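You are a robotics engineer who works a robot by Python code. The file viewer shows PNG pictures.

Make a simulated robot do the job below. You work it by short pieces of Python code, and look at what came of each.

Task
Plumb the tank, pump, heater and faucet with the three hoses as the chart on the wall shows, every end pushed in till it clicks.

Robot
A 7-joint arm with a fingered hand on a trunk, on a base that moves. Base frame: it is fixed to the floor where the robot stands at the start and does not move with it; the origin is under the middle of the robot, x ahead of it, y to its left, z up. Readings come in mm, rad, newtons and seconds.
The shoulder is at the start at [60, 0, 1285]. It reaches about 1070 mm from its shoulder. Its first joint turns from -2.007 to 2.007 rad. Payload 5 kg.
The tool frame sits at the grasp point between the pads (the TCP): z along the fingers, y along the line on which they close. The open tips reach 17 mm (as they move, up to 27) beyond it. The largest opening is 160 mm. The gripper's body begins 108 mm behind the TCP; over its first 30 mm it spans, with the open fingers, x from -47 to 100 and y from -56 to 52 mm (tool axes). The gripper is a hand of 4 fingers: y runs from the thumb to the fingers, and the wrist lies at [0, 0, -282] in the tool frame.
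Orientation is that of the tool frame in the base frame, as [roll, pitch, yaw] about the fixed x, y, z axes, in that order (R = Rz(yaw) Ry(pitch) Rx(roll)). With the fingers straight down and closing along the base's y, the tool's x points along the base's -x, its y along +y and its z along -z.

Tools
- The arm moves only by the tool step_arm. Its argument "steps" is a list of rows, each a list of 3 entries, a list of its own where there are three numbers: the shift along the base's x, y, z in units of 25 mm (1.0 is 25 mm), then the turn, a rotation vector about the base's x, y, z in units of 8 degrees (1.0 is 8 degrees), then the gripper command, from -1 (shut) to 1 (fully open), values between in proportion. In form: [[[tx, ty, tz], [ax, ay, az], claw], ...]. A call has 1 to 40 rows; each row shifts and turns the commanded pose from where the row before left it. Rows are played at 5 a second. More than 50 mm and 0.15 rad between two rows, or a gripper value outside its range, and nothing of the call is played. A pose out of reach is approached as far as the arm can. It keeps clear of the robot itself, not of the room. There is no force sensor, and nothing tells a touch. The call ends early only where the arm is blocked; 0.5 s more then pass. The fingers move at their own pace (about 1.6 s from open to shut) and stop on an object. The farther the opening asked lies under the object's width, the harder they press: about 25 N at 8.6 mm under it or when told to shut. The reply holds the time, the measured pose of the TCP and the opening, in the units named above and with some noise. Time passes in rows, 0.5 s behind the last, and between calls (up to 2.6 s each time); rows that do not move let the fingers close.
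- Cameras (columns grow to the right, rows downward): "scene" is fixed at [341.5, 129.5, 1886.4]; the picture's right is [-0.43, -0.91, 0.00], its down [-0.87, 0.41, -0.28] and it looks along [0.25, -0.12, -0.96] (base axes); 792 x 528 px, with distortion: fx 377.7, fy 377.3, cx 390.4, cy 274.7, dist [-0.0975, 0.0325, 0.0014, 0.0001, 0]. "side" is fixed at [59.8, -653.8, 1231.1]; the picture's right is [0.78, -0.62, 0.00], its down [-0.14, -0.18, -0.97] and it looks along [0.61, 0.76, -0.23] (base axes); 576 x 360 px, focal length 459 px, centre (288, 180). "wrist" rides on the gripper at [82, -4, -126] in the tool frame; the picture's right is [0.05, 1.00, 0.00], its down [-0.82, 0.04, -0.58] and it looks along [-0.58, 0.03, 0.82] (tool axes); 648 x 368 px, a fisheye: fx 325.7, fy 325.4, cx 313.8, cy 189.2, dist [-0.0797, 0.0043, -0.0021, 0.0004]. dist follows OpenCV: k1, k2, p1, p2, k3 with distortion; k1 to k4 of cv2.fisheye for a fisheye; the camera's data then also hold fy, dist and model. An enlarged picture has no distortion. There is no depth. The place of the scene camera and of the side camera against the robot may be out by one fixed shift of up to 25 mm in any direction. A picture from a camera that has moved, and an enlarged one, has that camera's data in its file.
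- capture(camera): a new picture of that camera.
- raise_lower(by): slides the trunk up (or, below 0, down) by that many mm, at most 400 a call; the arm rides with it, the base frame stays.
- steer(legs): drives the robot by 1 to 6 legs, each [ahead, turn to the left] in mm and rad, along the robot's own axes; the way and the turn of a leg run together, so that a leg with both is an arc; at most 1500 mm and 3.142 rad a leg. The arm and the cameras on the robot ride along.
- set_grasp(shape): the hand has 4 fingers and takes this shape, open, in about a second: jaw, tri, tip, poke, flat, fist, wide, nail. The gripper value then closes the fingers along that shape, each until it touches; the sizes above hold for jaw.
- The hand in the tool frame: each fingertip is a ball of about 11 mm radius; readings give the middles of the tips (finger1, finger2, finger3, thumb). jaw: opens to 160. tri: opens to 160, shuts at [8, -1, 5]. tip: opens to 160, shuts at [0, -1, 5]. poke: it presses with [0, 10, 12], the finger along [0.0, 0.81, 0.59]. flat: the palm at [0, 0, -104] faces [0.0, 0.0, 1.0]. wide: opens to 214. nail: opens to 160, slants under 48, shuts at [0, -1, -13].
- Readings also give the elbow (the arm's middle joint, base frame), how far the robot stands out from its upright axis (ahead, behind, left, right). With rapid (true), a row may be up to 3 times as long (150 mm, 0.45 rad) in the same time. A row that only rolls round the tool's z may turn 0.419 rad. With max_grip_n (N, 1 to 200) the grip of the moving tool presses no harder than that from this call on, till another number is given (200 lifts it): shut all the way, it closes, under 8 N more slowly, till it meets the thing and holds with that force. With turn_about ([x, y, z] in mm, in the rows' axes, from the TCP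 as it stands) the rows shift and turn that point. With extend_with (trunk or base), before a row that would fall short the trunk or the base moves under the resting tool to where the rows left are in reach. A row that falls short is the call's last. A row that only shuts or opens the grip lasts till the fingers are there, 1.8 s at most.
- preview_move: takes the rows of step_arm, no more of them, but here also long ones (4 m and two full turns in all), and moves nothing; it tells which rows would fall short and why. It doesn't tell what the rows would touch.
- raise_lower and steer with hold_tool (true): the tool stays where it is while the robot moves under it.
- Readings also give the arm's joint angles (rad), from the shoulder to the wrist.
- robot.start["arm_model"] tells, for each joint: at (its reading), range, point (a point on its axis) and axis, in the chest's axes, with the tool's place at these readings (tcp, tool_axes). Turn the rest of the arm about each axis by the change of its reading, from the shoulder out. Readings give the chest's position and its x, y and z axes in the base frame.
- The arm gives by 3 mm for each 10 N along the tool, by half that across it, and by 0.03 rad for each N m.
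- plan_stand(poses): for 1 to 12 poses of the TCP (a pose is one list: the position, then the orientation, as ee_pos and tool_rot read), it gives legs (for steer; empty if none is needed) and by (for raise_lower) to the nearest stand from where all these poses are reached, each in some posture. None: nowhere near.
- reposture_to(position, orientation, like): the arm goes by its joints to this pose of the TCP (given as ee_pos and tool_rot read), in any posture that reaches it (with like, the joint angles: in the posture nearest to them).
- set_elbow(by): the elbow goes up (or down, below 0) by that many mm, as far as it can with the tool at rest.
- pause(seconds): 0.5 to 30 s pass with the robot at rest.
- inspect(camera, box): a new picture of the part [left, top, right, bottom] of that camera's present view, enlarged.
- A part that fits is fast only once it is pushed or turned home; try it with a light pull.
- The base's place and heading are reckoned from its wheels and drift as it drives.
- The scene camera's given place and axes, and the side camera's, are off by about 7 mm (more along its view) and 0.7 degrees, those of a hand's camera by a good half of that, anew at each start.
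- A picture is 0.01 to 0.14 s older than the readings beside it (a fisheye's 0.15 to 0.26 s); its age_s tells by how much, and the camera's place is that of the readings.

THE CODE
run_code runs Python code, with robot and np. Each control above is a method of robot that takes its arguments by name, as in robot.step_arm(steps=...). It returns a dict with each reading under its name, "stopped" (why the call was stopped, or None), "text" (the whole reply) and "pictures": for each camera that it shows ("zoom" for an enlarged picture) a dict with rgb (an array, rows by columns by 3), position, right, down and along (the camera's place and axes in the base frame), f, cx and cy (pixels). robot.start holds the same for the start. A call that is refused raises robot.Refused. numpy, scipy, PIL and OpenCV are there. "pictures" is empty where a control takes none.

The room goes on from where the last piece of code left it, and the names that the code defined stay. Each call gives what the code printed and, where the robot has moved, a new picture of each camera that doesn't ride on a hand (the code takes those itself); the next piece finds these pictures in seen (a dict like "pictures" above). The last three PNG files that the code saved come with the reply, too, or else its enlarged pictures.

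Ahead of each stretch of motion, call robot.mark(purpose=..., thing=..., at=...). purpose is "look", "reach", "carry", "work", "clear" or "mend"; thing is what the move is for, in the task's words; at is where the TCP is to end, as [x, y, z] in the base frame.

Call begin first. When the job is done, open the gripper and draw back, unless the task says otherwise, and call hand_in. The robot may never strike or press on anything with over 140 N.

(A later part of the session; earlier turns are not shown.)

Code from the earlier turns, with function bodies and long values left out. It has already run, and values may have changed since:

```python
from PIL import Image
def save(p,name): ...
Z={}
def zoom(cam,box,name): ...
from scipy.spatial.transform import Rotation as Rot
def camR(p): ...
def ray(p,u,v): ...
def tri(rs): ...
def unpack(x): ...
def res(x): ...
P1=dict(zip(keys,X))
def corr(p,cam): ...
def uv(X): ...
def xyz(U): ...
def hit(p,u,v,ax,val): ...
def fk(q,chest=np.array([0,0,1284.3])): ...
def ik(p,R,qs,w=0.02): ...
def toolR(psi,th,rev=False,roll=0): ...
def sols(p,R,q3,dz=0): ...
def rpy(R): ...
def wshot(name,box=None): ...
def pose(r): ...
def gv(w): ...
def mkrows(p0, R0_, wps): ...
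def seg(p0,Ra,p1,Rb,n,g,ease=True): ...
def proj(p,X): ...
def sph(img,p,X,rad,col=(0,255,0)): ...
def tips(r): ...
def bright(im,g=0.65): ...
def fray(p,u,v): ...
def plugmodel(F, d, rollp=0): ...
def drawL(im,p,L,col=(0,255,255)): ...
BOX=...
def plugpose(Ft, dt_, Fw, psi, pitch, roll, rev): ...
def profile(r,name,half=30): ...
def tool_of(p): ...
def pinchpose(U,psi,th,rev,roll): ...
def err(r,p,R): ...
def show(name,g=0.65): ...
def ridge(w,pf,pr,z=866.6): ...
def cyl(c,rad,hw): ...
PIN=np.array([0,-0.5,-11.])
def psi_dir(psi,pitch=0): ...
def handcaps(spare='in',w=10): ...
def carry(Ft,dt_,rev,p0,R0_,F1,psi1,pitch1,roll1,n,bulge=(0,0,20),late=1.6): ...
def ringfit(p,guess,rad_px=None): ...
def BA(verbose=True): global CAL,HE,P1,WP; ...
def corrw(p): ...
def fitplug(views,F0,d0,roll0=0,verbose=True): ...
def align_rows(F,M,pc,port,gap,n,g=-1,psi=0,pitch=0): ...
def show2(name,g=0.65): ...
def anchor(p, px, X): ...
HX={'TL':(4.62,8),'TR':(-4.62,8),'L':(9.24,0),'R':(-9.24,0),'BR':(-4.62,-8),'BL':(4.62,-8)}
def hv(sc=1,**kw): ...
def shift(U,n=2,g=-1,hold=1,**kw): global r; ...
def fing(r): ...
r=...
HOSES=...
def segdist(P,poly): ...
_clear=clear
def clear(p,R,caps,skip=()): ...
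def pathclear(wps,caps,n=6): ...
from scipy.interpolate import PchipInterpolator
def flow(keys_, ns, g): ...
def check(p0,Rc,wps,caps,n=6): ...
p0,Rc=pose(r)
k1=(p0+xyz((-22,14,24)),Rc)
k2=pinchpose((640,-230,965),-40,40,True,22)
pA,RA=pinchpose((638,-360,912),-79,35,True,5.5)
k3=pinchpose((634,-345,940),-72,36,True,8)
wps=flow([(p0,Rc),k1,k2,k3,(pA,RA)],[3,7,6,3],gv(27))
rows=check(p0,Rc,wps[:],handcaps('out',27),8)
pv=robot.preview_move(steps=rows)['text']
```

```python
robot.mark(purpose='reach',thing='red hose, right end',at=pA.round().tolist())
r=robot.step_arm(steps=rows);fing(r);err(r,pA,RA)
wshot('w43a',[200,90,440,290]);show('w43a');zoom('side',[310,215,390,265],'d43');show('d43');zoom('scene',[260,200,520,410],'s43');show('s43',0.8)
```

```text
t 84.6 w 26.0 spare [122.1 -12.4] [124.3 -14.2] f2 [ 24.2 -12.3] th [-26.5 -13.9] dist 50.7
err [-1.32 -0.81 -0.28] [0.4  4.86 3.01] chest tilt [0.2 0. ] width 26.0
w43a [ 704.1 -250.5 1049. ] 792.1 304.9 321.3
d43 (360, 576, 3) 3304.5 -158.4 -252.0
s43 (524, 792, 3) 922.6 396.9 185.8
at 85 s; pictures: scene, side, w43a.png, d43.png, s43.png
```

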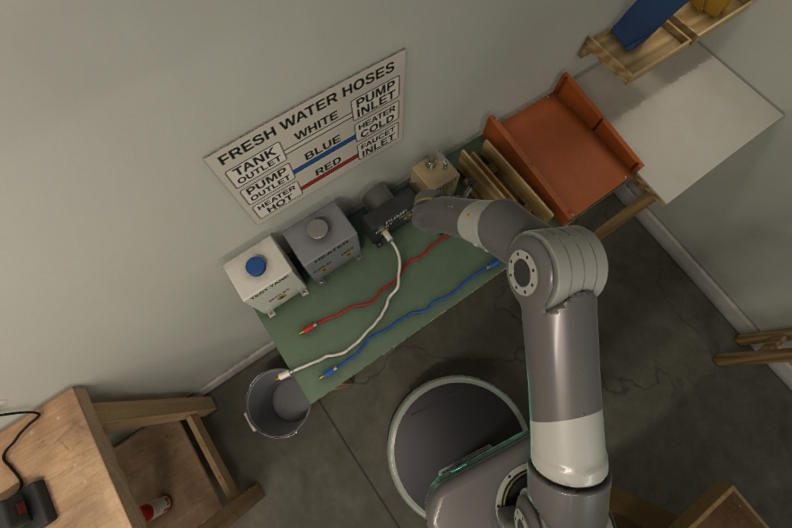

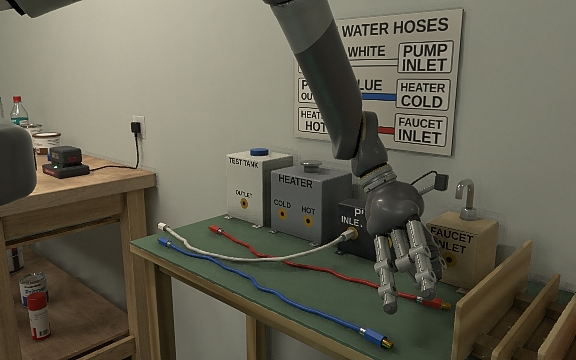

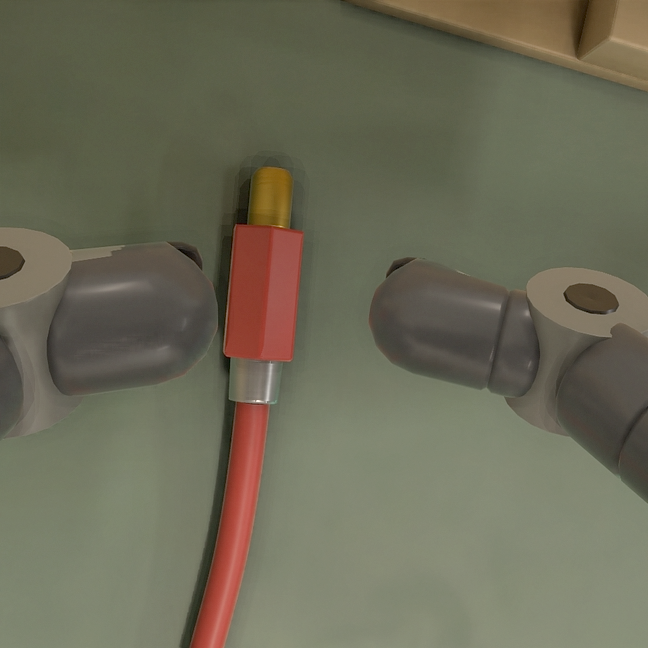

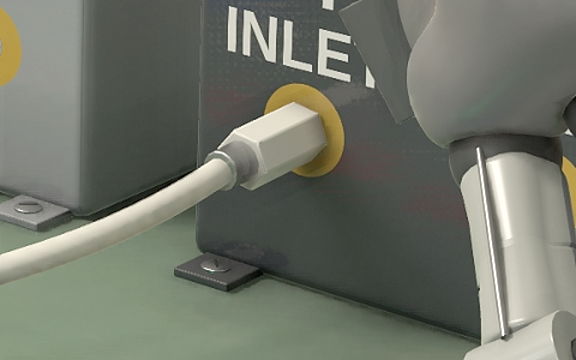

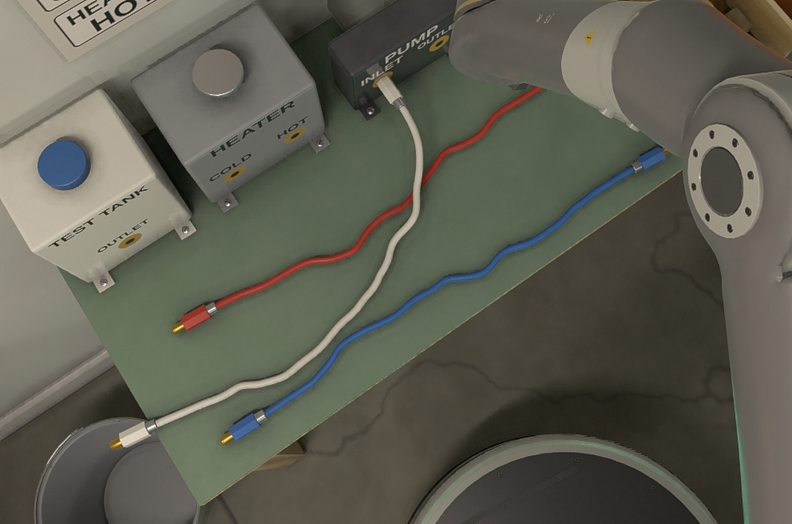

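```python
w=corrw(Z['w43a']);a_,b_=ridge(w,(271,228),(262,361))
g=a_+(b_-a_)*24.5/np.linalg.norm(b_-a_)
pc,Rc=pose(r)
pC,RC=pinchpose((g[0]-0.5,g[1],872.6),-79.5,35,True,5.5)
wps=seg(pc,Rc,pC,RC,6,gv(27));rows=check(pc,Rc,wps,handcaps('out',27))
print([uv(pC+RC@np.array(t)) for t in r['fingertips']])
robot.mark(purpose='reach',thing='red hose, right end',at=pC.round().tolist())
r=robot.step_arm(steps=rows);fing(r);err(r,pC,RC)
wshot('w44a',[220,110,400,260]);show('w44a');zoom('side',[360,275,470,345],'d44');show('d44')
```

```text
front [ 643.18 -378.79] rear [ 638.33 -349.73] len 29.5 psi -80.5
thumb/table -1.2 @5; spare-30/table 1.6 @5; f2/table 6.9 @5; thumb/faucet 12.7 @5; spare+30/table 35.8 @5; spare+30/board 36.0 @0
6 rows, max turn 0.003, max shift 8.3
[array([ 524.76, -400.08,  902.73]), array([ 614.33, -357.96,  875.74]), array([ 510.25, -351.31,  869.87]), array([ 664.16, -348.79,  872.87])]
t 86.3 w 26.6 spare [122.1 -12.4] [124.3 -14.2] f2 [ 24.2 -12.3] th [-25.1 -15.3] dist 49.3
err [-0.    0.1   0.92] [-2.46  4.1   2.73] chest tilt [-0.2  0. ] width 26.6
w44a [ 703.6 -245.6 1011.7] 1105.5 338.7 339.6
d44 (360, 576, 3) 2360.4 -365.1 -488.6
at 86 s; pictures: scene, side, w44a.png, d44.png
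```

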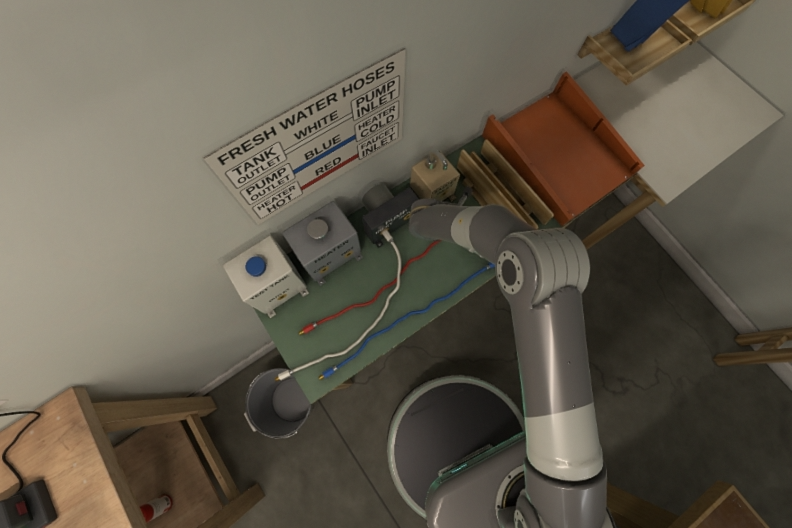

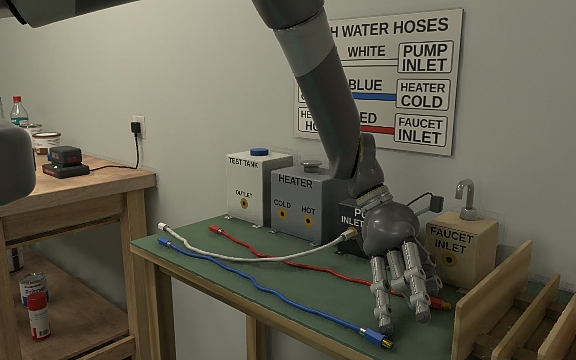

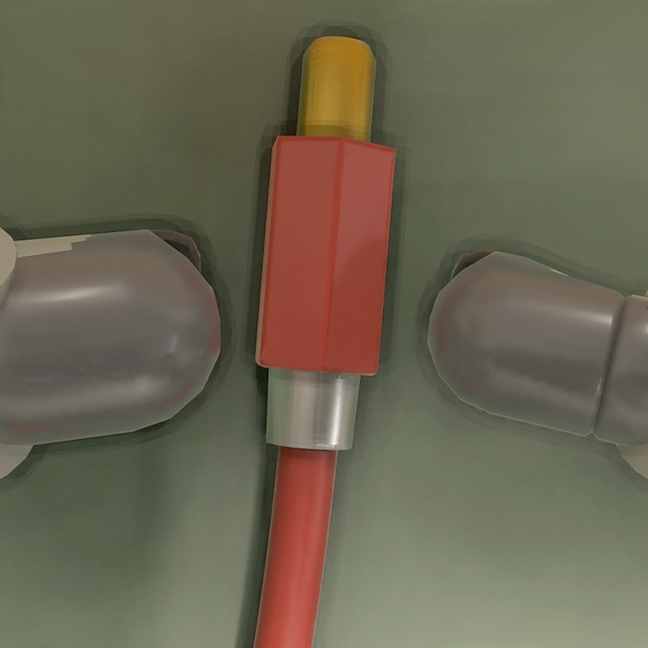

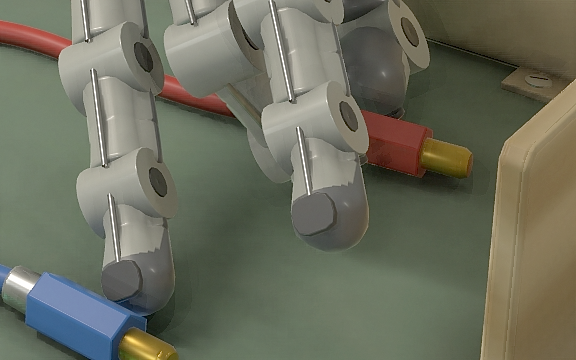

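```python
robot.mark(purpose='carry',thing='red hose, right end to the faucet inlet',at=(pC+[0,0,32]).round().tolist())
rows=[[[0,0,-1.8/25],[0,0,0],-1],[[0,0,0],[0,0,0],-1]]+[[[0,0,z/25],[0,0,0],-1] for z in (5,8,8,8,5)]
r=robot.step_arm(steps=rows,max_grip_n=8);fing(r);err(r,pC+[0,0,32],RC)
wshot('w45a',[220,110,400,260]);show('w45a');zoom('side',[390,265,462,310],'d45');show('d45')
```

```text
t 88.2 w 8.6 spare [108.3  -2.2] [106.5  -1.8] f2 [ 12.7 -11.9] th [-19.2 -13.7] dist 31.9
err [0.18 0.57 0.52] [-0.83 -2.26 -2.7 ] chest tilt [0.2 0. ] width 8.6
w45a [ 703.6 -246.3 1044.8] 1105.5 338.7 339.6
d45 (360, 576, 3) 3671.7 -816.0 -680.0
at 88 s; pictures: scene, side, w45a.png, d45.png
```

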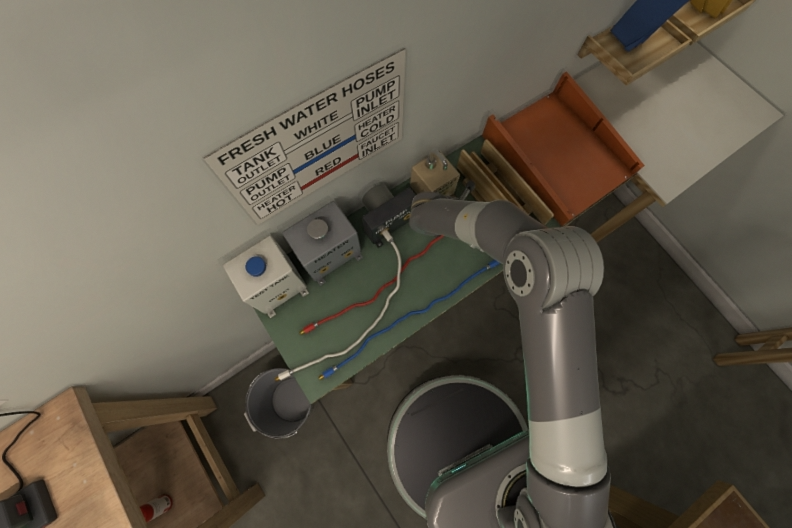

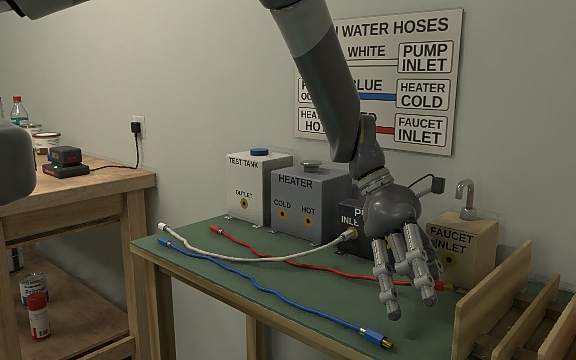

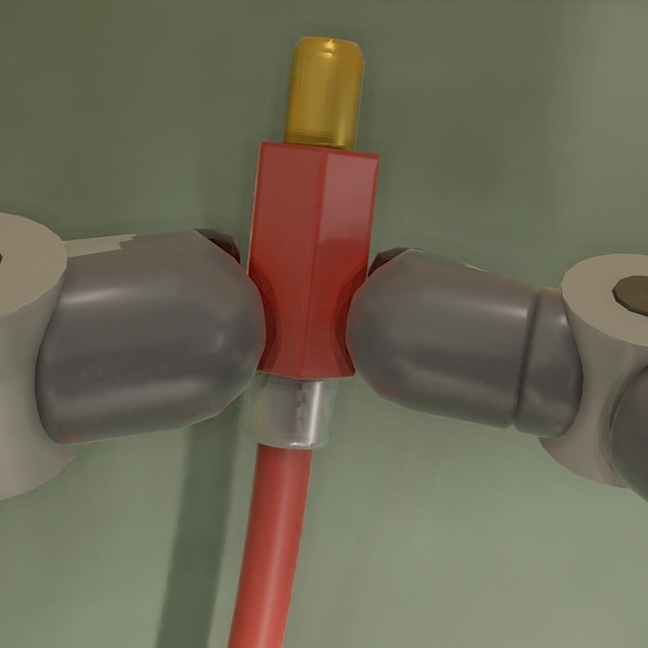

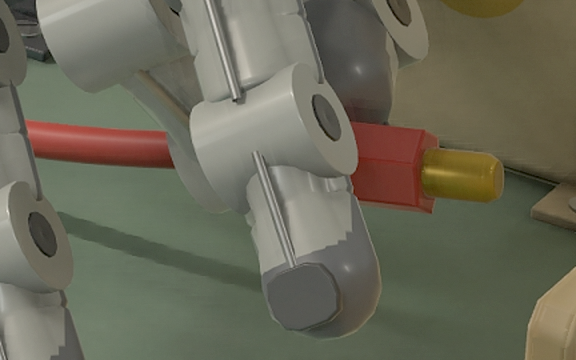

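```python
HV={'T':(0,9.24),'UL':(8,4.62),'UR':(-8,4.62),'DR':(-8,-4.62),'DL':(8,-4.62),'D':(0,-9.24)};HX.update(HV)
w=corrw(Z['w45a']);d=corr(Z['d45'],'side')
F,M=fitplug([(w,hv(fT=(327,153),fUL=(261,142),fUR=(380,155),rT=(305,379))+[((14,0,0),(329,38))]),
 (d,hv(fT=(425,130),fUR=(416,164),fDR=(415,208))+[((14,0,0),(499,179))])],xyz((643,-378,896)),psi_dir(-80))
def inhand(F,M,name):
    pc,Rc=tool_of(Z[name]);Ft=Rc.T@(F-pc);dt_=Rc.T@M[:,0];v=Ft-PIN
    print('in tool',Ft,dt_,'lean %.1f skew %.1f s %.1f offset %.1f'%(np.degrees(np.arctan2(dt_[2],abs(dt_[0]))),np.degrees(np.arcsin(dt_[1])),v@dt_,np.linalg.norm(v-(v@dt_)*dt_)));return pc,Rc,Ft,dt_
pc,Rc,Ft,dt_=inhand(F,M,'w45a')
port=uv(P1['fau'])
for ro in (20,30,35,40,45):
    p1,R1=plugpose(Ft,dt_,xyz(port),0,0,ro,True);print(ro,end=' ');pathclear([(p1,R1,0)],handcaps('in'),6);print('   out:',end=' ');pathclear([(p1,R1,0)],handcaps('out',27),4)
p0,Rc=pose(r)
wps=carry(Ft,dt_,True,p0,Rc,port+[-30,0,0],0,0,38,17,bulge=(-4,14,18),late=1.0)
rows=check(p0,Rc,wps,handcaps('in'));print(robot.preview_move(steps=rows)['text'])
```

```text
F [ 643.88 -379.46  897.79] tip [ 645.69 -393.2   899.75] psi -82.5 pitch 8.1 roll -0.0 res [-0.  -0.2  0.2  0.5  0.4  0.6 -0.3  0.6  0.2  1.3  0.6 -0.5  0.2  0.1  1.2  0.   0.5  0.2]
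in tool [14.81 -0.26  9.84] [0.89 0.06 0.46] lean 27.3 skew 3.5 s 22.7 offset 11.8
20 spare-30/board -4.2 @0; spare+30/faucet 4.7 @0; spare+30/board 8.3 @0; f2/faucet 10.2 @0; thumb/faucet 10.3 @0; cam/spout 24.1 @0
   out: spare-30/board -11.0 @0; spare+30/board 2.9 @0; f2/faucet 9.7 @0; thumb/faucet 10.8 @0
30 spare-30/board 0.7 @0; spare+30/faucet 3.9 @0; f2/faucet 10.2 @0; thumb/faucet 10.3 @0; spare+30/board 17.4 @0; spare+30/spout 18.4 @0
   out: spare-30/board -1.8 @0; f2/faucet 9.7 @0; thumb/faucet 10.8 @0; spare+30/spout 20.8 @0
35 spare-30/board 4.2 @0; spare+30/faucet 4.9 @0; f2/faucet 10.2 @0; thumb/faucet 10.3 @0; spare+30/spout 15.2 @0; thumb/table 23.3 @0
   out: spare-30/board 7.5 @0; f2/faucet 9.7 @0; thumb/faucet 10.8 @0; spare+30/spout 17.3 @0
40 spare+30/faucet 5.7 @0; spare-30/board 8.4 @0; f2/faucet 10.2 @0; thumb/faucet 10.3 @0; spare+30/spout 11.6 @0; thumb/table 19.7 @0
   out: f2/faucet 9.7 @0; thumb/faucet 10.8 @0; spare+30/spout 13.6 @0; thumb/table 14.2 @0
45 spare+30/faucet 7.0 @0; spare+30/spout 8.8 @0; f2/faucet 10.2 @0; thumb/faucet 10.3 @0; spare-30/board 13.5 @0; thumb/table 16.1 @0
   out: f2/faucet 9.7 @0; spare+30/spout 9.9 @0; thumb/table 10.1 @0; thumb/faucet 10.8 @0
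spare-30/board 6.6 @16; spare+30/faucet 12.3 @16; thumb/faucet 19.4 @0; spare-30/table 20.6 @0; spare+30/board 20.9 @8; thumb/table 21.1 @16
17 rows, max turn 0.117, max shift 5.4
every row is in reach
fingertips at the last pose, as now bent (base frame): [[775.0, -304.0, 987.0], [727.0, -241.0, 926.0], [725.0, -331.0, 967.0], [720.0, -215.0, 907.0]]
at 88 s; pictures: scene, side
```

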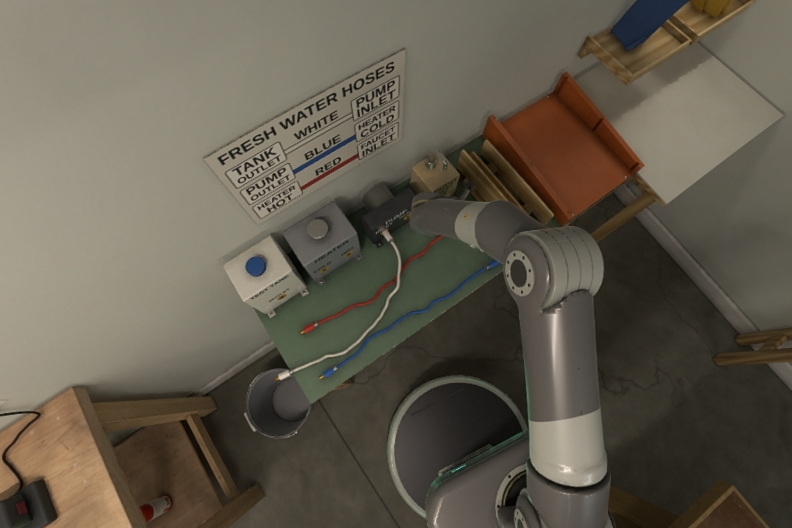

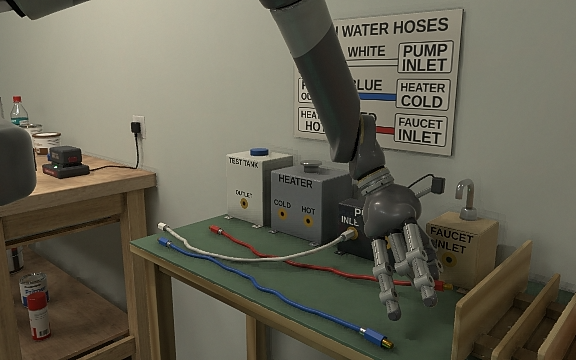

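```python
wps=carry(Ft,dt_,True,p0,Rc,port+[-30,0,0],0,0,42,17,bulge=(-4,14,18),late=1.0);p1,R1,_=wps[-1]
rows=check(p0,Rc,wps,handcaps('in'))
robot.mark(purpose='carry',thing='red hose, right end to the faucet inlet',at=p1.round().tolist())
r=robot.step_arm(steps=rows,max_grip_n=20);fing(r);err(r,p1,R1)
wshot('w46');wshot('w46b',[262,65,372,175]);show('w46b');zoom('side',[420,247,462,277],'d46b');show2('d46b')
```

```text
spare-30/board 10.2 @16; spare+30/faucet 11.2 @16; thumb/table 18.2 @16; thumb/faucet 19.3 @0; spare-30/table 20.8 @0; spare+30/board 23.1 @7
17 rows, max turn 0.119, max shift 5.4
t 92.1 w 2.4 spare [94.9  3.4] [94.5  5. ] f2 [11.6 -9.7] th [-16.9 -14.5] dist 28.5
err [ 0.49  0.75 -0.19] [ 0.64 -0.67 -1.34] chest tilt [ 0.  -0.1] width 2.4
w46 [ 730.5 -131.4 1016. ] 325.7 313.8 189.2
w46b [ 730.4 -131.5 1015.9] 1755.9 305.0 724.7
d46b (360, 576, 3) 5507.5 -1548.0 -804.0
at 95 s; pictures: scene, side, w46.png, w46b.png, d46b.png
```

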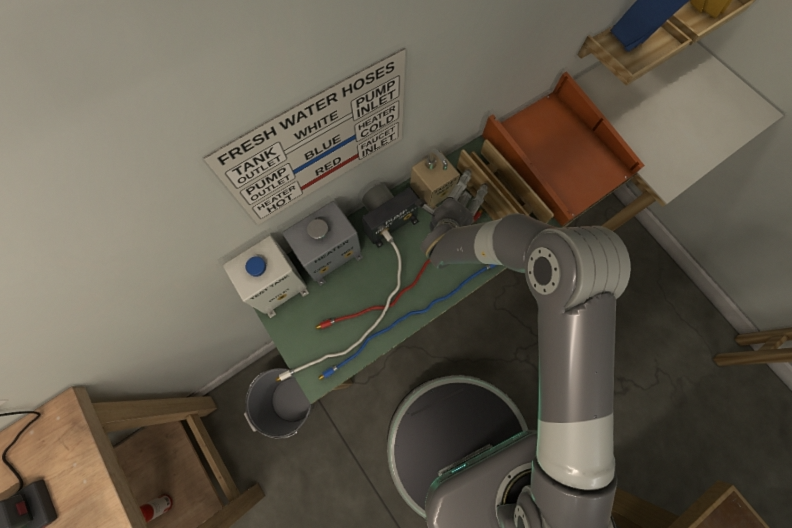

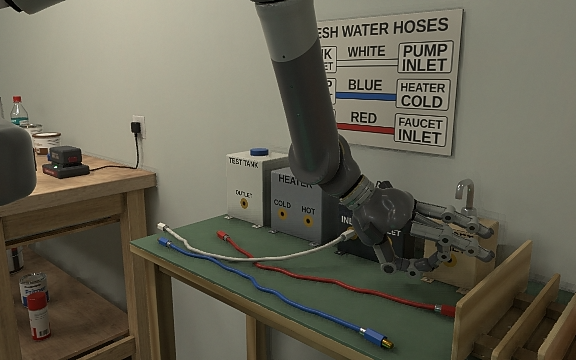

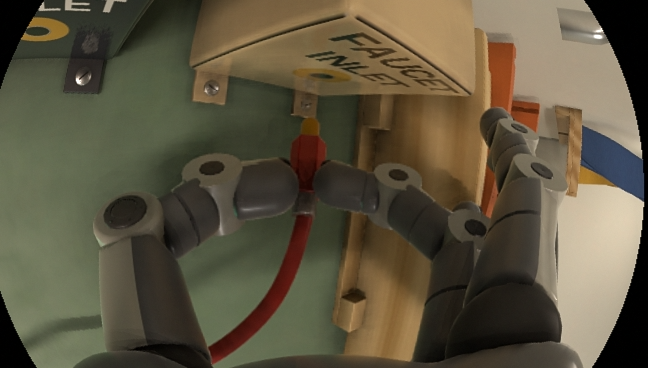

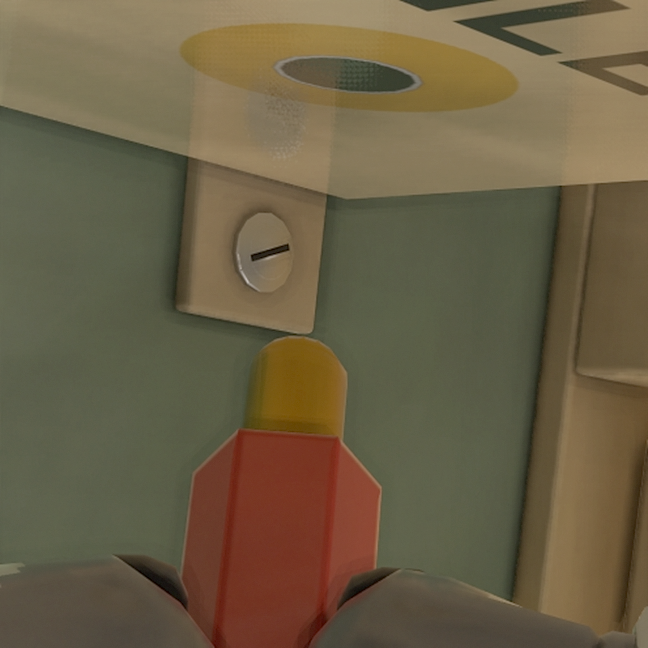

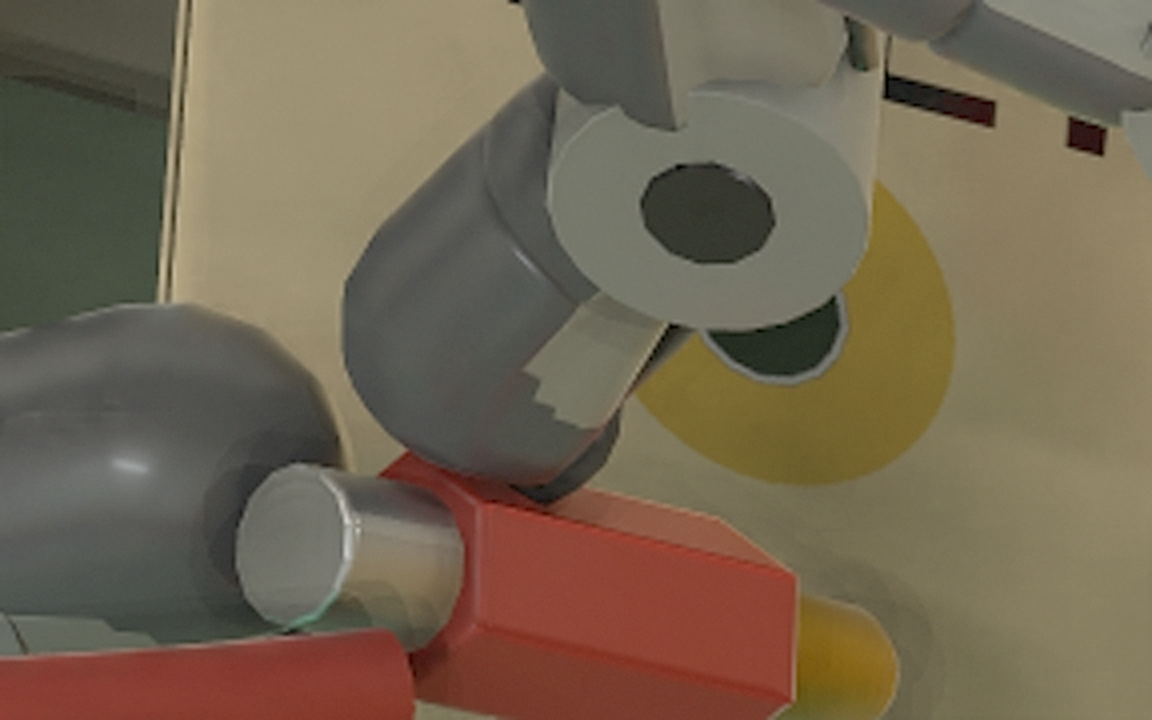

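```python
wshot('w47');zoom('side',[380,270,476,330],'d47');show('d47');zoom('scene',[260,190,520,410],'s47');show('s47',0.8)
```

```text
w47 [ 731.  -130.3 1014.8] 325.7 313.8 189.2
d47 (360, 576, 3) 2753.8 -552.0 -540.0
s47 (524, 792, 3) 880.4 396.9 201.2
at 95 s; pictures: w47.png, d47.png, s47.png
```

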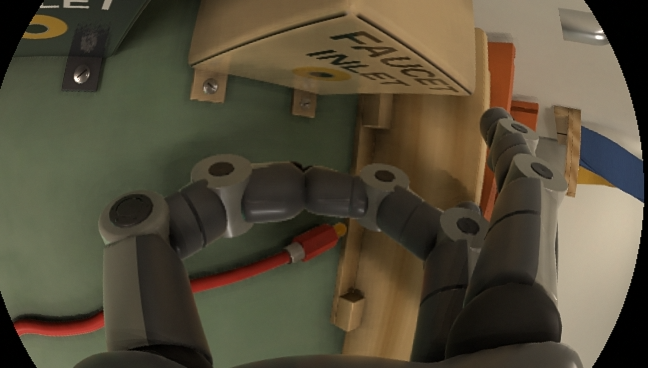

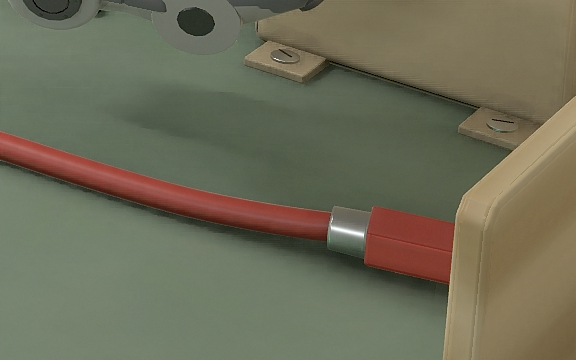

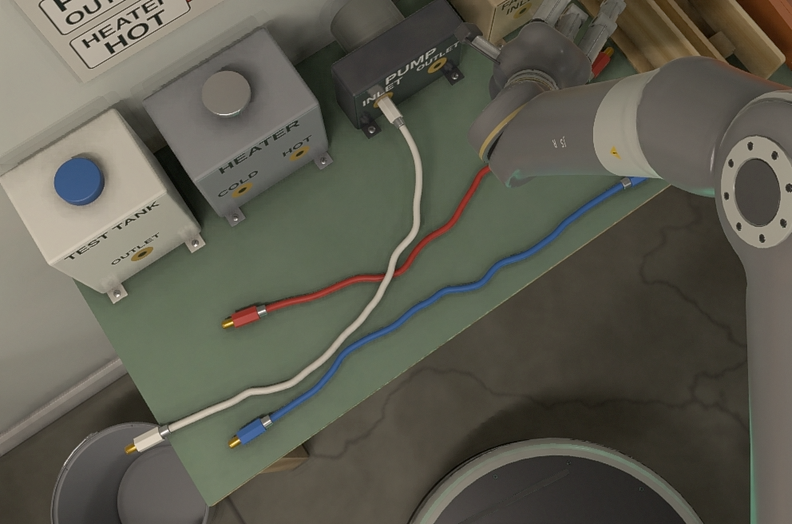

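```python
wshot('w47a',[270,205,360,295]);show('w47a')
d=corr(Z['d47'],'side');s=corr(Z['s47'],'scene')
print('red R ferrule',hit(d,349,231,2,866.6),'ridge rear',hit(d,372,207,2,875.8),'ridge',hit(d,452,223,2,875.8))
print('red L',hit(s,261,311,2,866.6),hit(s,222,324,2,866.6),'blue R ferrule',hit(s,627,183,2,866.6),'blue L',hit(s,266,420,2,866.6),hit(s,230,445,2,866.6),'white L',hit(s,165,431,2,866),hit(s,127,450,2,866))
print('red',[hit(s,*p,2,861)[:2].round() for p in [(300,295),(345,282),(395,275),(425,243),(455,220),(487,170)]])
print('blue',[hit(s,*p,2,861)[:2].round() for p in [(320,380),(345,351),(400,322),(445,291),(485,278),(540,240),(590,202)]])
print('white',[hit(s,*p,2,861)[:2].round() for p in [(250,393),(295,381),(330,350),(375,302),(392,265)]])
```

```text
w47a [ 731.  -130.3 1014.8] 2200.9 315.0 -107.4
red R ferrule [ 625.23 -380.74  866.6 ] ridge rear [ 625.02 -386.55  875.8 ] ridge [ 630.86 -405.74  875.8 ]
red L [608.   122.99 866.6 ] [621.06 169.02 866.6 ] blue R ferrule [ 486.83 -329.91  866.6 ] blue L [498.54 184.5  866.6 ] [498.35 232.79 866.6 ] white L [553.62 286.13 866.  ] [560.03 332.3  866.  ]
red [array([599.,  75.]), array([582.,  22.]), array([555., -32.]), array([567., -84.]), array([ 569., -131.]), array([ 599., -201.])]
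blue [array([502., 109.]), array([513.,  67.]), array([505.,  -5.]), array([505., -70.]), array([ 491., -119.]), array([ 491., -201.]), array([ 494., -280.])]
white [array([536., 184.]), array([517., 134.]), array([524.,  81.]), array([541.,   6.]), array([567., -36.])]
at 95 s; pictures: w47a.png
```

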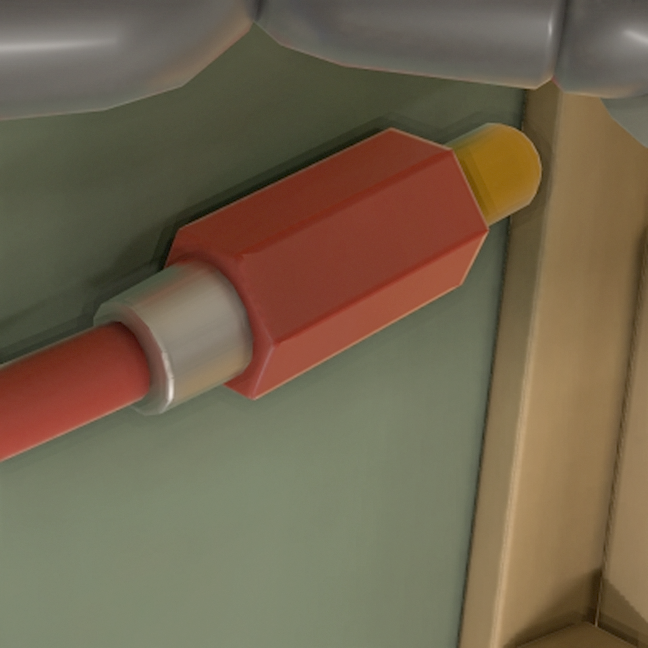

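```python
w=corrw(Z['w47a'])
F,M=fitplug([(w,hv(fT=(452,151),fUL=(391,128),fUR=(489,230),fDR=(462,285),rT=(238,260),rUR=(275,343),rDR=(254,398),rUL=(178,230))),(d,hv(rT=(372,207),rUR=(366,233),rDR=(364,263)))],xyz((634,-414,866.6)),psi_dir(-73))
print('base edge',hit(w,527,90,2,857.3),hit(w,458,645,2,857.3),'top',hit(w,560,85,1,-439),hit(w,497,645,1,-439))
# old hold, just before the drop
w=anchor(corrw(Z['w46b']),(348,74),P1['fau'])
F2,M2=fitplug([(w,hv(fTL=(239,430),fTR=(339,436),fL=(193,473),fR=(382,489))+[((11.5,0,0),(298,372),(1,0.3))])],xyz((700,-355,900)),psi_dir(-15,-10),-42)
inhand(F2,M2,'w46b');
```

```text
F [ 636.6  -415.48  865.08] tip [ 641.02 -428.72  866.25] psi -71.5 pitch 4.8 roll -47.9 res [ 0.6  0.6  0.9 -1.3 -0.4  0.9 -1.1 -1.  -0.8  1.5 -1.5  2.1 -2.3  0.2 -0.5 -0.2  1.3  3.   1.9 -3.1  1.8 -2.1]
base edge [ 644.32 -439.85  857.3 ] [ 575.03 -439.99  857.3 ] top [ 646.32 -439.    862.7 ] [ 578.28 -439.    863.98]
anchor shift [-0.39  0.81 -0.89]
F [ 699.12 -360.11  891.88] tip [ 710.99 -365.18  886.46] psi -23.1 pitch -22.8 roll -45.0 res [-0.  -0.  -0.   0.2 -0.1 -0.1  0.1 -0.1 -0.   0.3]
in tool [ 1.59  0.21 25.32] [0.51 0.06 0.86] lean 59.3 skew 3.4 s 32.0 offset 17.2
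at 95 s; pictures: none, as the robot has not moved
```

```python
F,M=fitplug([(corrw(Z['w47a']),hv(fUL=(452,151),fDL=(391,128),fT=(489,230),fUR=(462,285),rUL=(238,260),rT=(275,343),rUR=(254,398),rDL=(178,230))),(d,hv(rT=(372,207),rUR=(366,233),rDR=(364,263)))],xyz((634,-414,866.6)),psi_dir(-73))
redF,redM=F,M
zoom('side',[150,205,370,290],'dwh');show2('dwh',0.8)
zoom('side',[150,212,198,242],'dwl');show('dwl')
```

```text
F [ 635.85 -414.58  866.03] tip [ 639.37 -428.13  866.16] psi -75.4 pitch 0.5 roll -0.2 res [ 0.1 -0.2 -0.1 -0.1  0.1  0.1 -0.1  0.2 -0.1 -0.4  0.1  0.3 -0.3  0.5 -0.3 -0.1  0.4 -0.9  0.2  0.   0.1  0.6]
dwh (360, 576, 3) 1201.6 361.3 3.3
dwl (360, 576, 3) 5507.5 1656.0 -384.0
at 95 s; pictures: dwh.png, dwl.png
```

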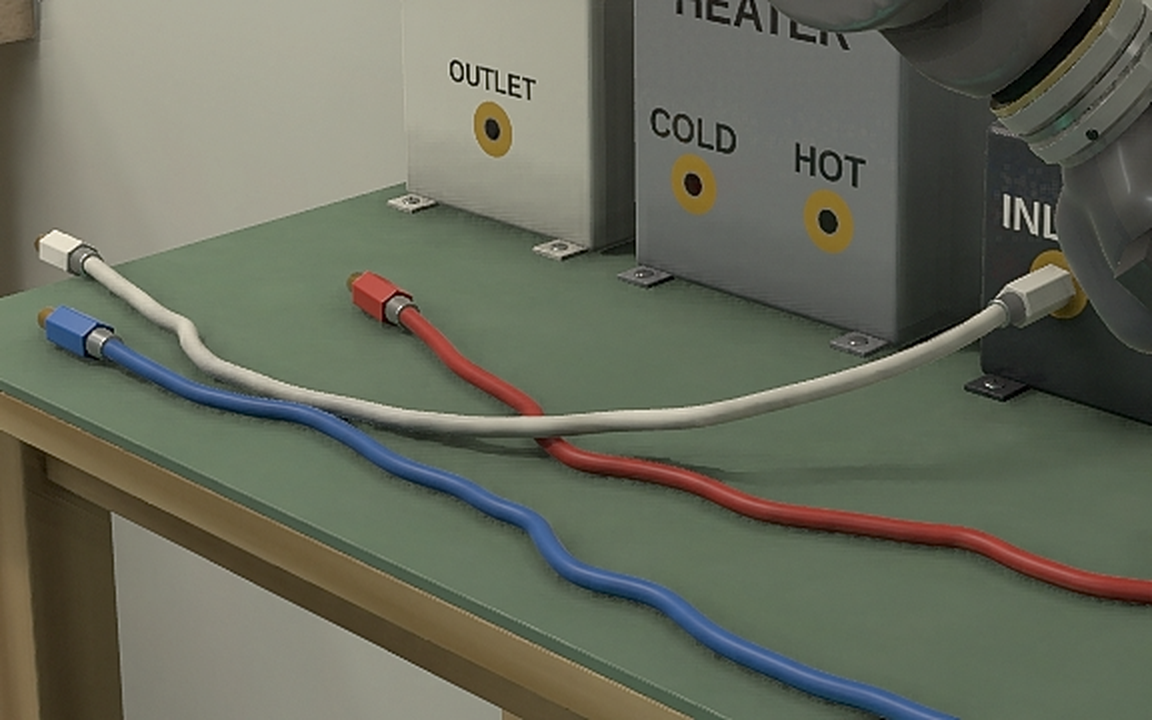

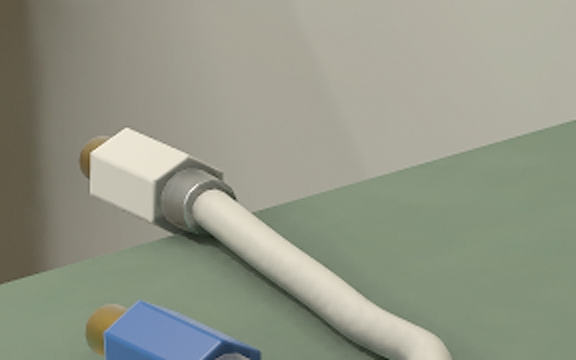

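```python
r=robot.pause(seconds=0.5)
print(r['text'])
print(list(Z.keys()))
print(BOX)
print(HOSES)
```

```text
time_s: 95.6
ee_pos: [731.9, -235.9, 908.5]
tool_rot: [2.362, -0.303, 0.531]
gripper_width: 0.3
shape: nail
fingertips: [[29.9, 94.9, 3.4], [0.3, 4.1, -13.7], [-29.8, 94.5, 5.0], [-0.3, -12.1, -16.7]]
joint angles: [0.422, 1.049, 0.295, 1.756, 1.089, -0.817, 0.023]
elbow: [390.0, -136.0, 1444.1]
trunk travel left (down, up): [-894.0, 96.0]
robot x, y, heading: [2.1, 0.7, -0.002]
stands out: [791.0, 302.0, 345.0, 345.0]
chest position: [-0.4, -0.2, 1283.3]
chest axes: [[1.0, 0.0, -0.0001], [0.0, 1.0, 0.0], [0.0001, 0.0, 1.0]]
['a', 'b', 'w', 'chart', 'sL', 'sR', 'dL', 'dR', 'wR', 'sP1', 'sP2', 'wP2', 'dP1', 'dP2', 'wL', 'h1', 'h2', 'h3', 'wrack', 'w1', 'w2', 'w2a', 'w2b', 'w3', 'w3a', 'd3', 'w3b', 'w3c', 'd3b', 'w4', 'w4a', 'd4', 'd4b', 'd4c', 's4c', 'w5a', 'd5b', 'd5c', 'w6a', 'd6b', 'd6c', 'd6d', 'w6b', 'd7', 'w7a', 'd8', 'w8a', 'w8', 'd8w', 'w8b', 'w9', 'w9a', 'd9', 'd9b', 'd9c', 's9', 'd10', 'w10', 'w10a', 'w11a', 'd11', 'w12a', 'd12', 'w13a', 'd13', 'w14a', 'd14', 'w15a', 'd15', 'w16a', 'd16', 'w17a', 'd17', 'w18a', 'd18', 'w19a', 'd19', 'w20a', 'w21a', 'd21', 'w22a', 'd22', 'w23a', 'd23', 'w24a', 'd24', 'w25a', 'd25', 'w26', 'w26a', 'd26', 'w26b', 'd26b', 'w27b', 'd27b', 'w28b', 'd28b', 'w29b', 'd29b', 'w30b', 'd30b', 'w31b', 'd31b', 'w32b', 'd32b', 'w33b', 'd33b', 'w34b', 'd34b', 'w35b', 'd35b', 'w36b', 's36', 'w37b', 'w38b', 'd38', 'w39b', 'd39b', 'w40b', 'w41b', 'w42b', 'w43a', 'd43', 's43', 'w44a', 'd44', 'w45a', 'd45', 'w46', 'w46b', 'd46b', 'w47', 'd47', 's47', 'w47a', 'dwh', 'dwl']
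{'tank': ((732, 850), (127, 263), (857, 1028)), 'heater': ((732, 850), (-55, 99), (857, 1008)), 'pump': ((732, 790), (-256, -101), (857, 968)), 'faucet': ((732, 830), (-397, -299), (857, 968)), 'spout': ((742, 800), (-356, -340), (1012, 1048)), 'spoutpost': ((768, 804), (-366, -330), (968, 1030)), 'board': ((488, 800), (-470, -453), (857, 962)), 'rackbase': ((540, 770), (-470, -438), (857, 877)), 'table': ((454.5, 850), (-900, 287), (830, 857.3)), 'wall': ((845, 900), (-2000, 2000), (0, 2000)), 'caps': ((770, 830), (0, 225), (857, 1045))}
{'white': array([[ 733., -138.,  907.],
       [ 690., -138.,  906.],
       [ 640., -128.,  893.],
       [ 590., -100.,  872.],
       [ 550.,  -50.,  862.],
       [ 525.,   30.,  861.],
       [ 540.,  200.,  861.],
       [ 560.,  330.,  866.]])}
at 96 s; pictures: scene, side
```

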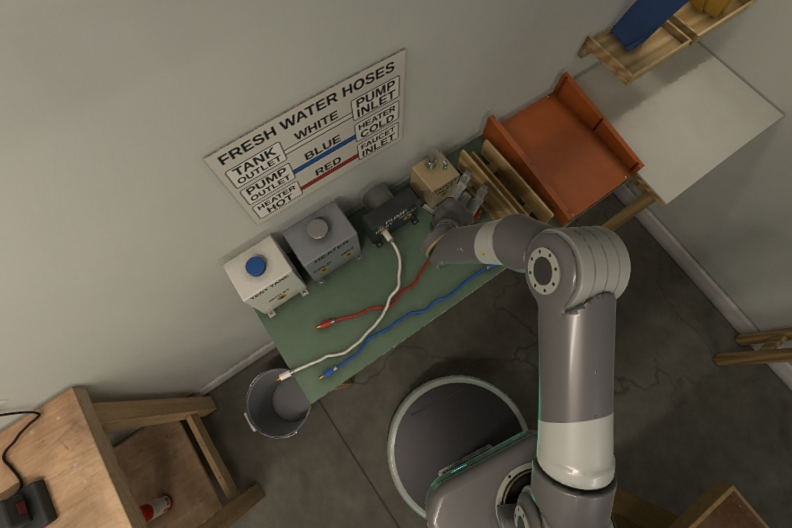

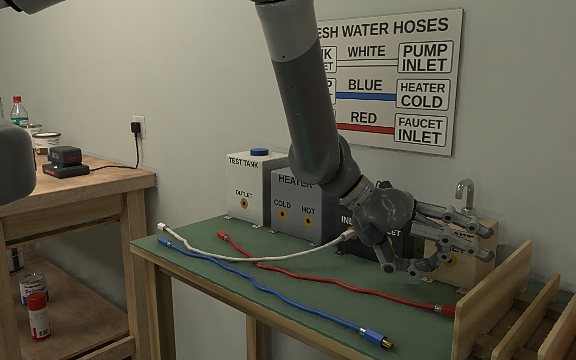

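```python
zoom('side',[130,140,480,360],'dA'); show2('dA')
zoom('scene',[240,160,540,400],'sA'); show2('sA')
wshot('wA'); show2('wA')
print(Z['dA']['rgb'].shape,Z['sA']['rgb'].shape,Z['wA']['rgb'].shape)
```

```text
dA (360, 576, 3) 751.0 260.2 65.5
sA (524, 792, 3) 803.6 396.9 250.7
wA [ 731.  -130.3 1014.9] 325.7 313.8 189.2
(360, 576, 3) (524, 792, 3) (368, 648, 3)
at 96 s; pictures: dA.png, sA.png, wA.png
```

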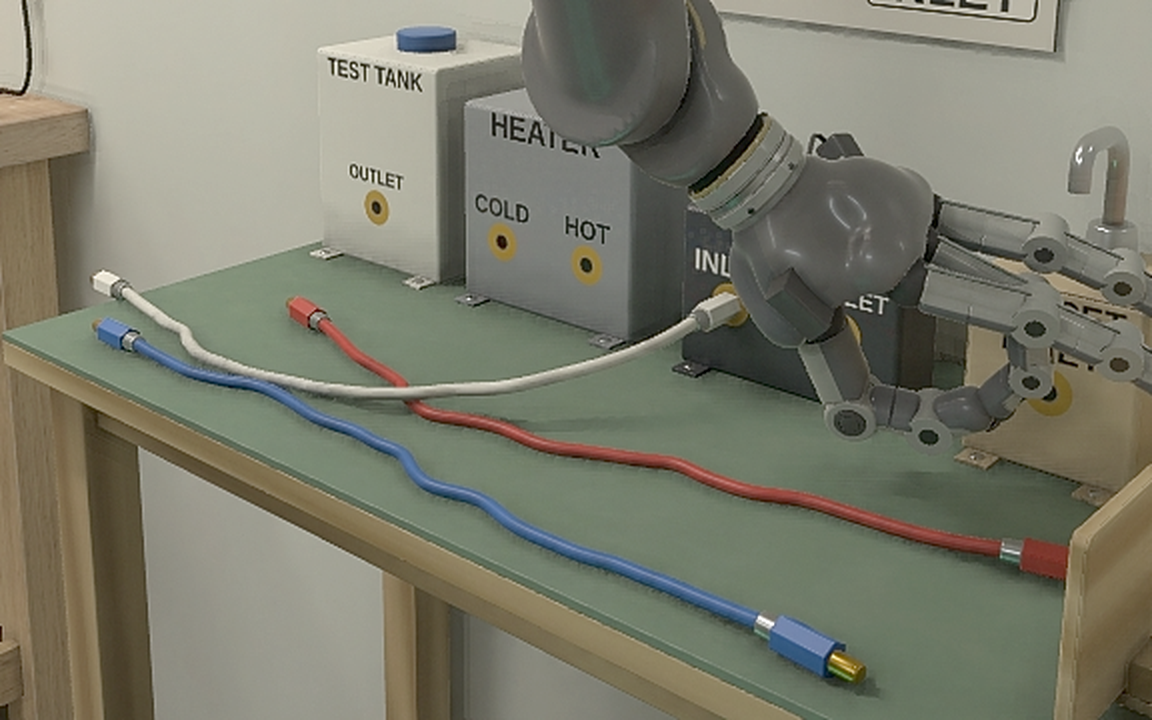

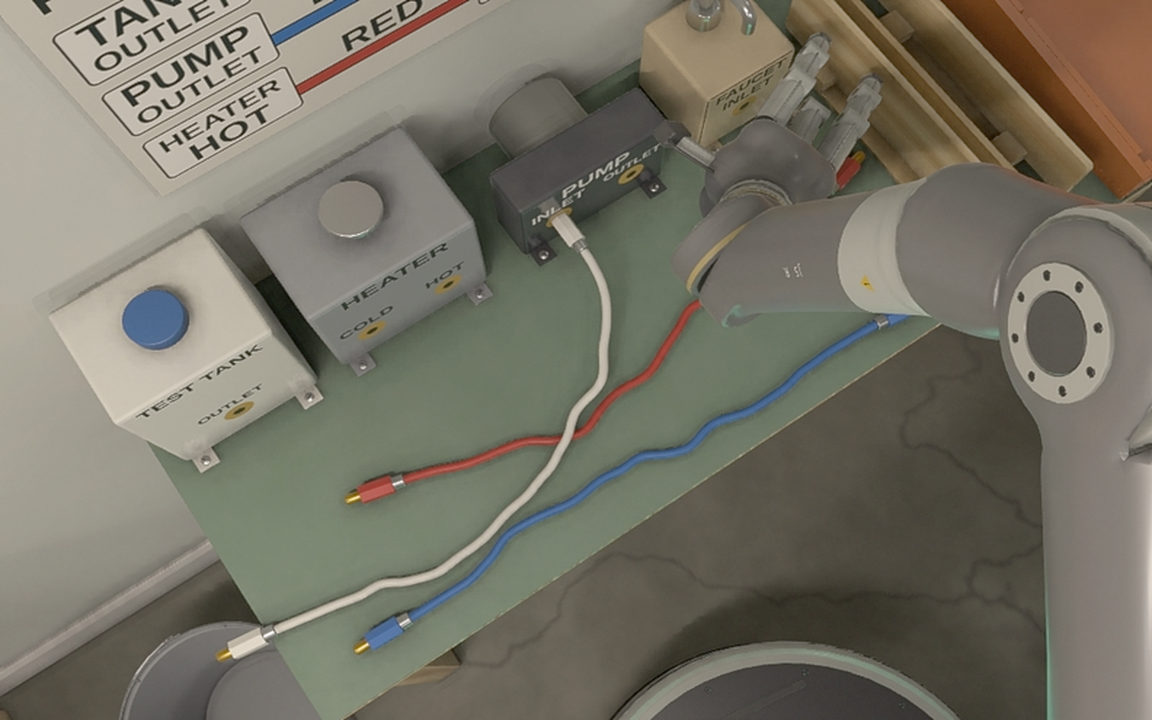

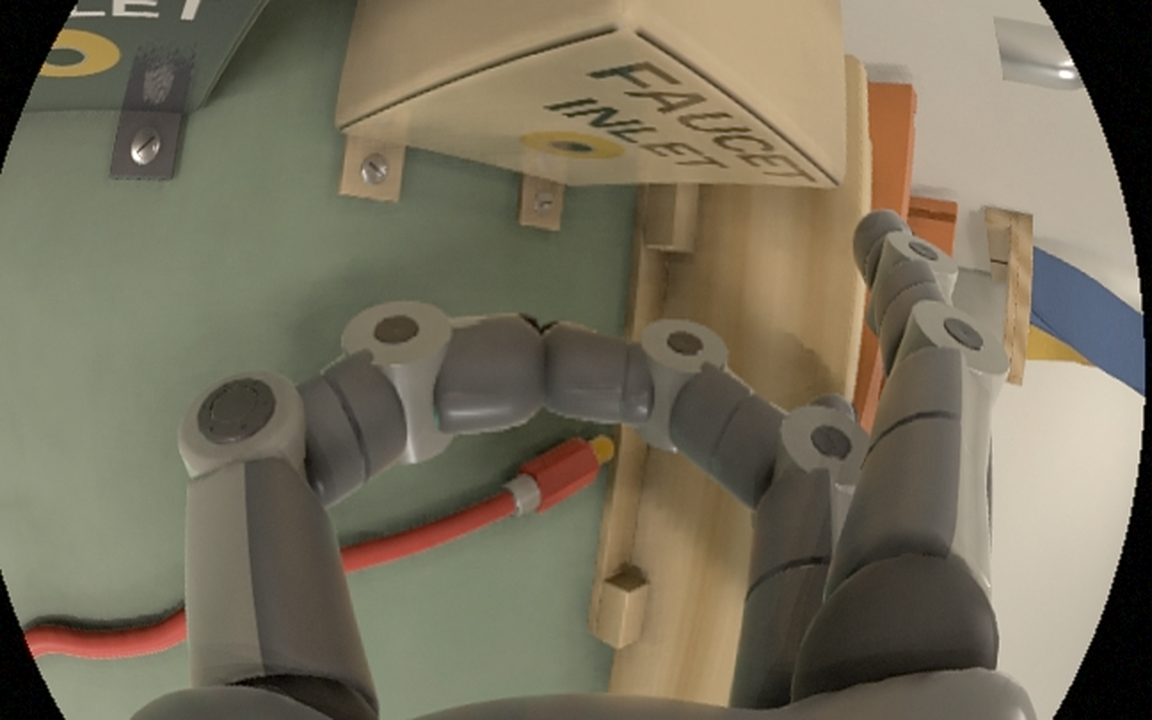

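```python
def sheet(names,fn,cols=2,size=(648,400)):
    rows_=(len(names)+cols-1)//cols
    im=Image.new('RGB',(size[0]*cols,size[1]*rows_))
    from PIL import ImageDraw
    for i,n in enumerate(names):
        a=Image.fromarray(bright(Z[n]['rgb'],0.65)).resize(size,Image.LANCZOS)
        ImageDraw.Draw(a).text((5,5),n,fill=(255,255,0))
        im.paste(a,((i%cols)*size[0],(i//cols)*size[1]))
    im.save(fn)
sheet(['w43a','d43','w44a','d44','w45a','d45'],'s1.png')
sheet(['w46','w46b','d46b','w47a','d47','s47'],'s2.png')
sheet(['w40b','w41b','w42b','d39b','w39b','d38'],'s3.png')
```

```text
at 96 s; pictures: s1.png, s2.png, s3.png
```

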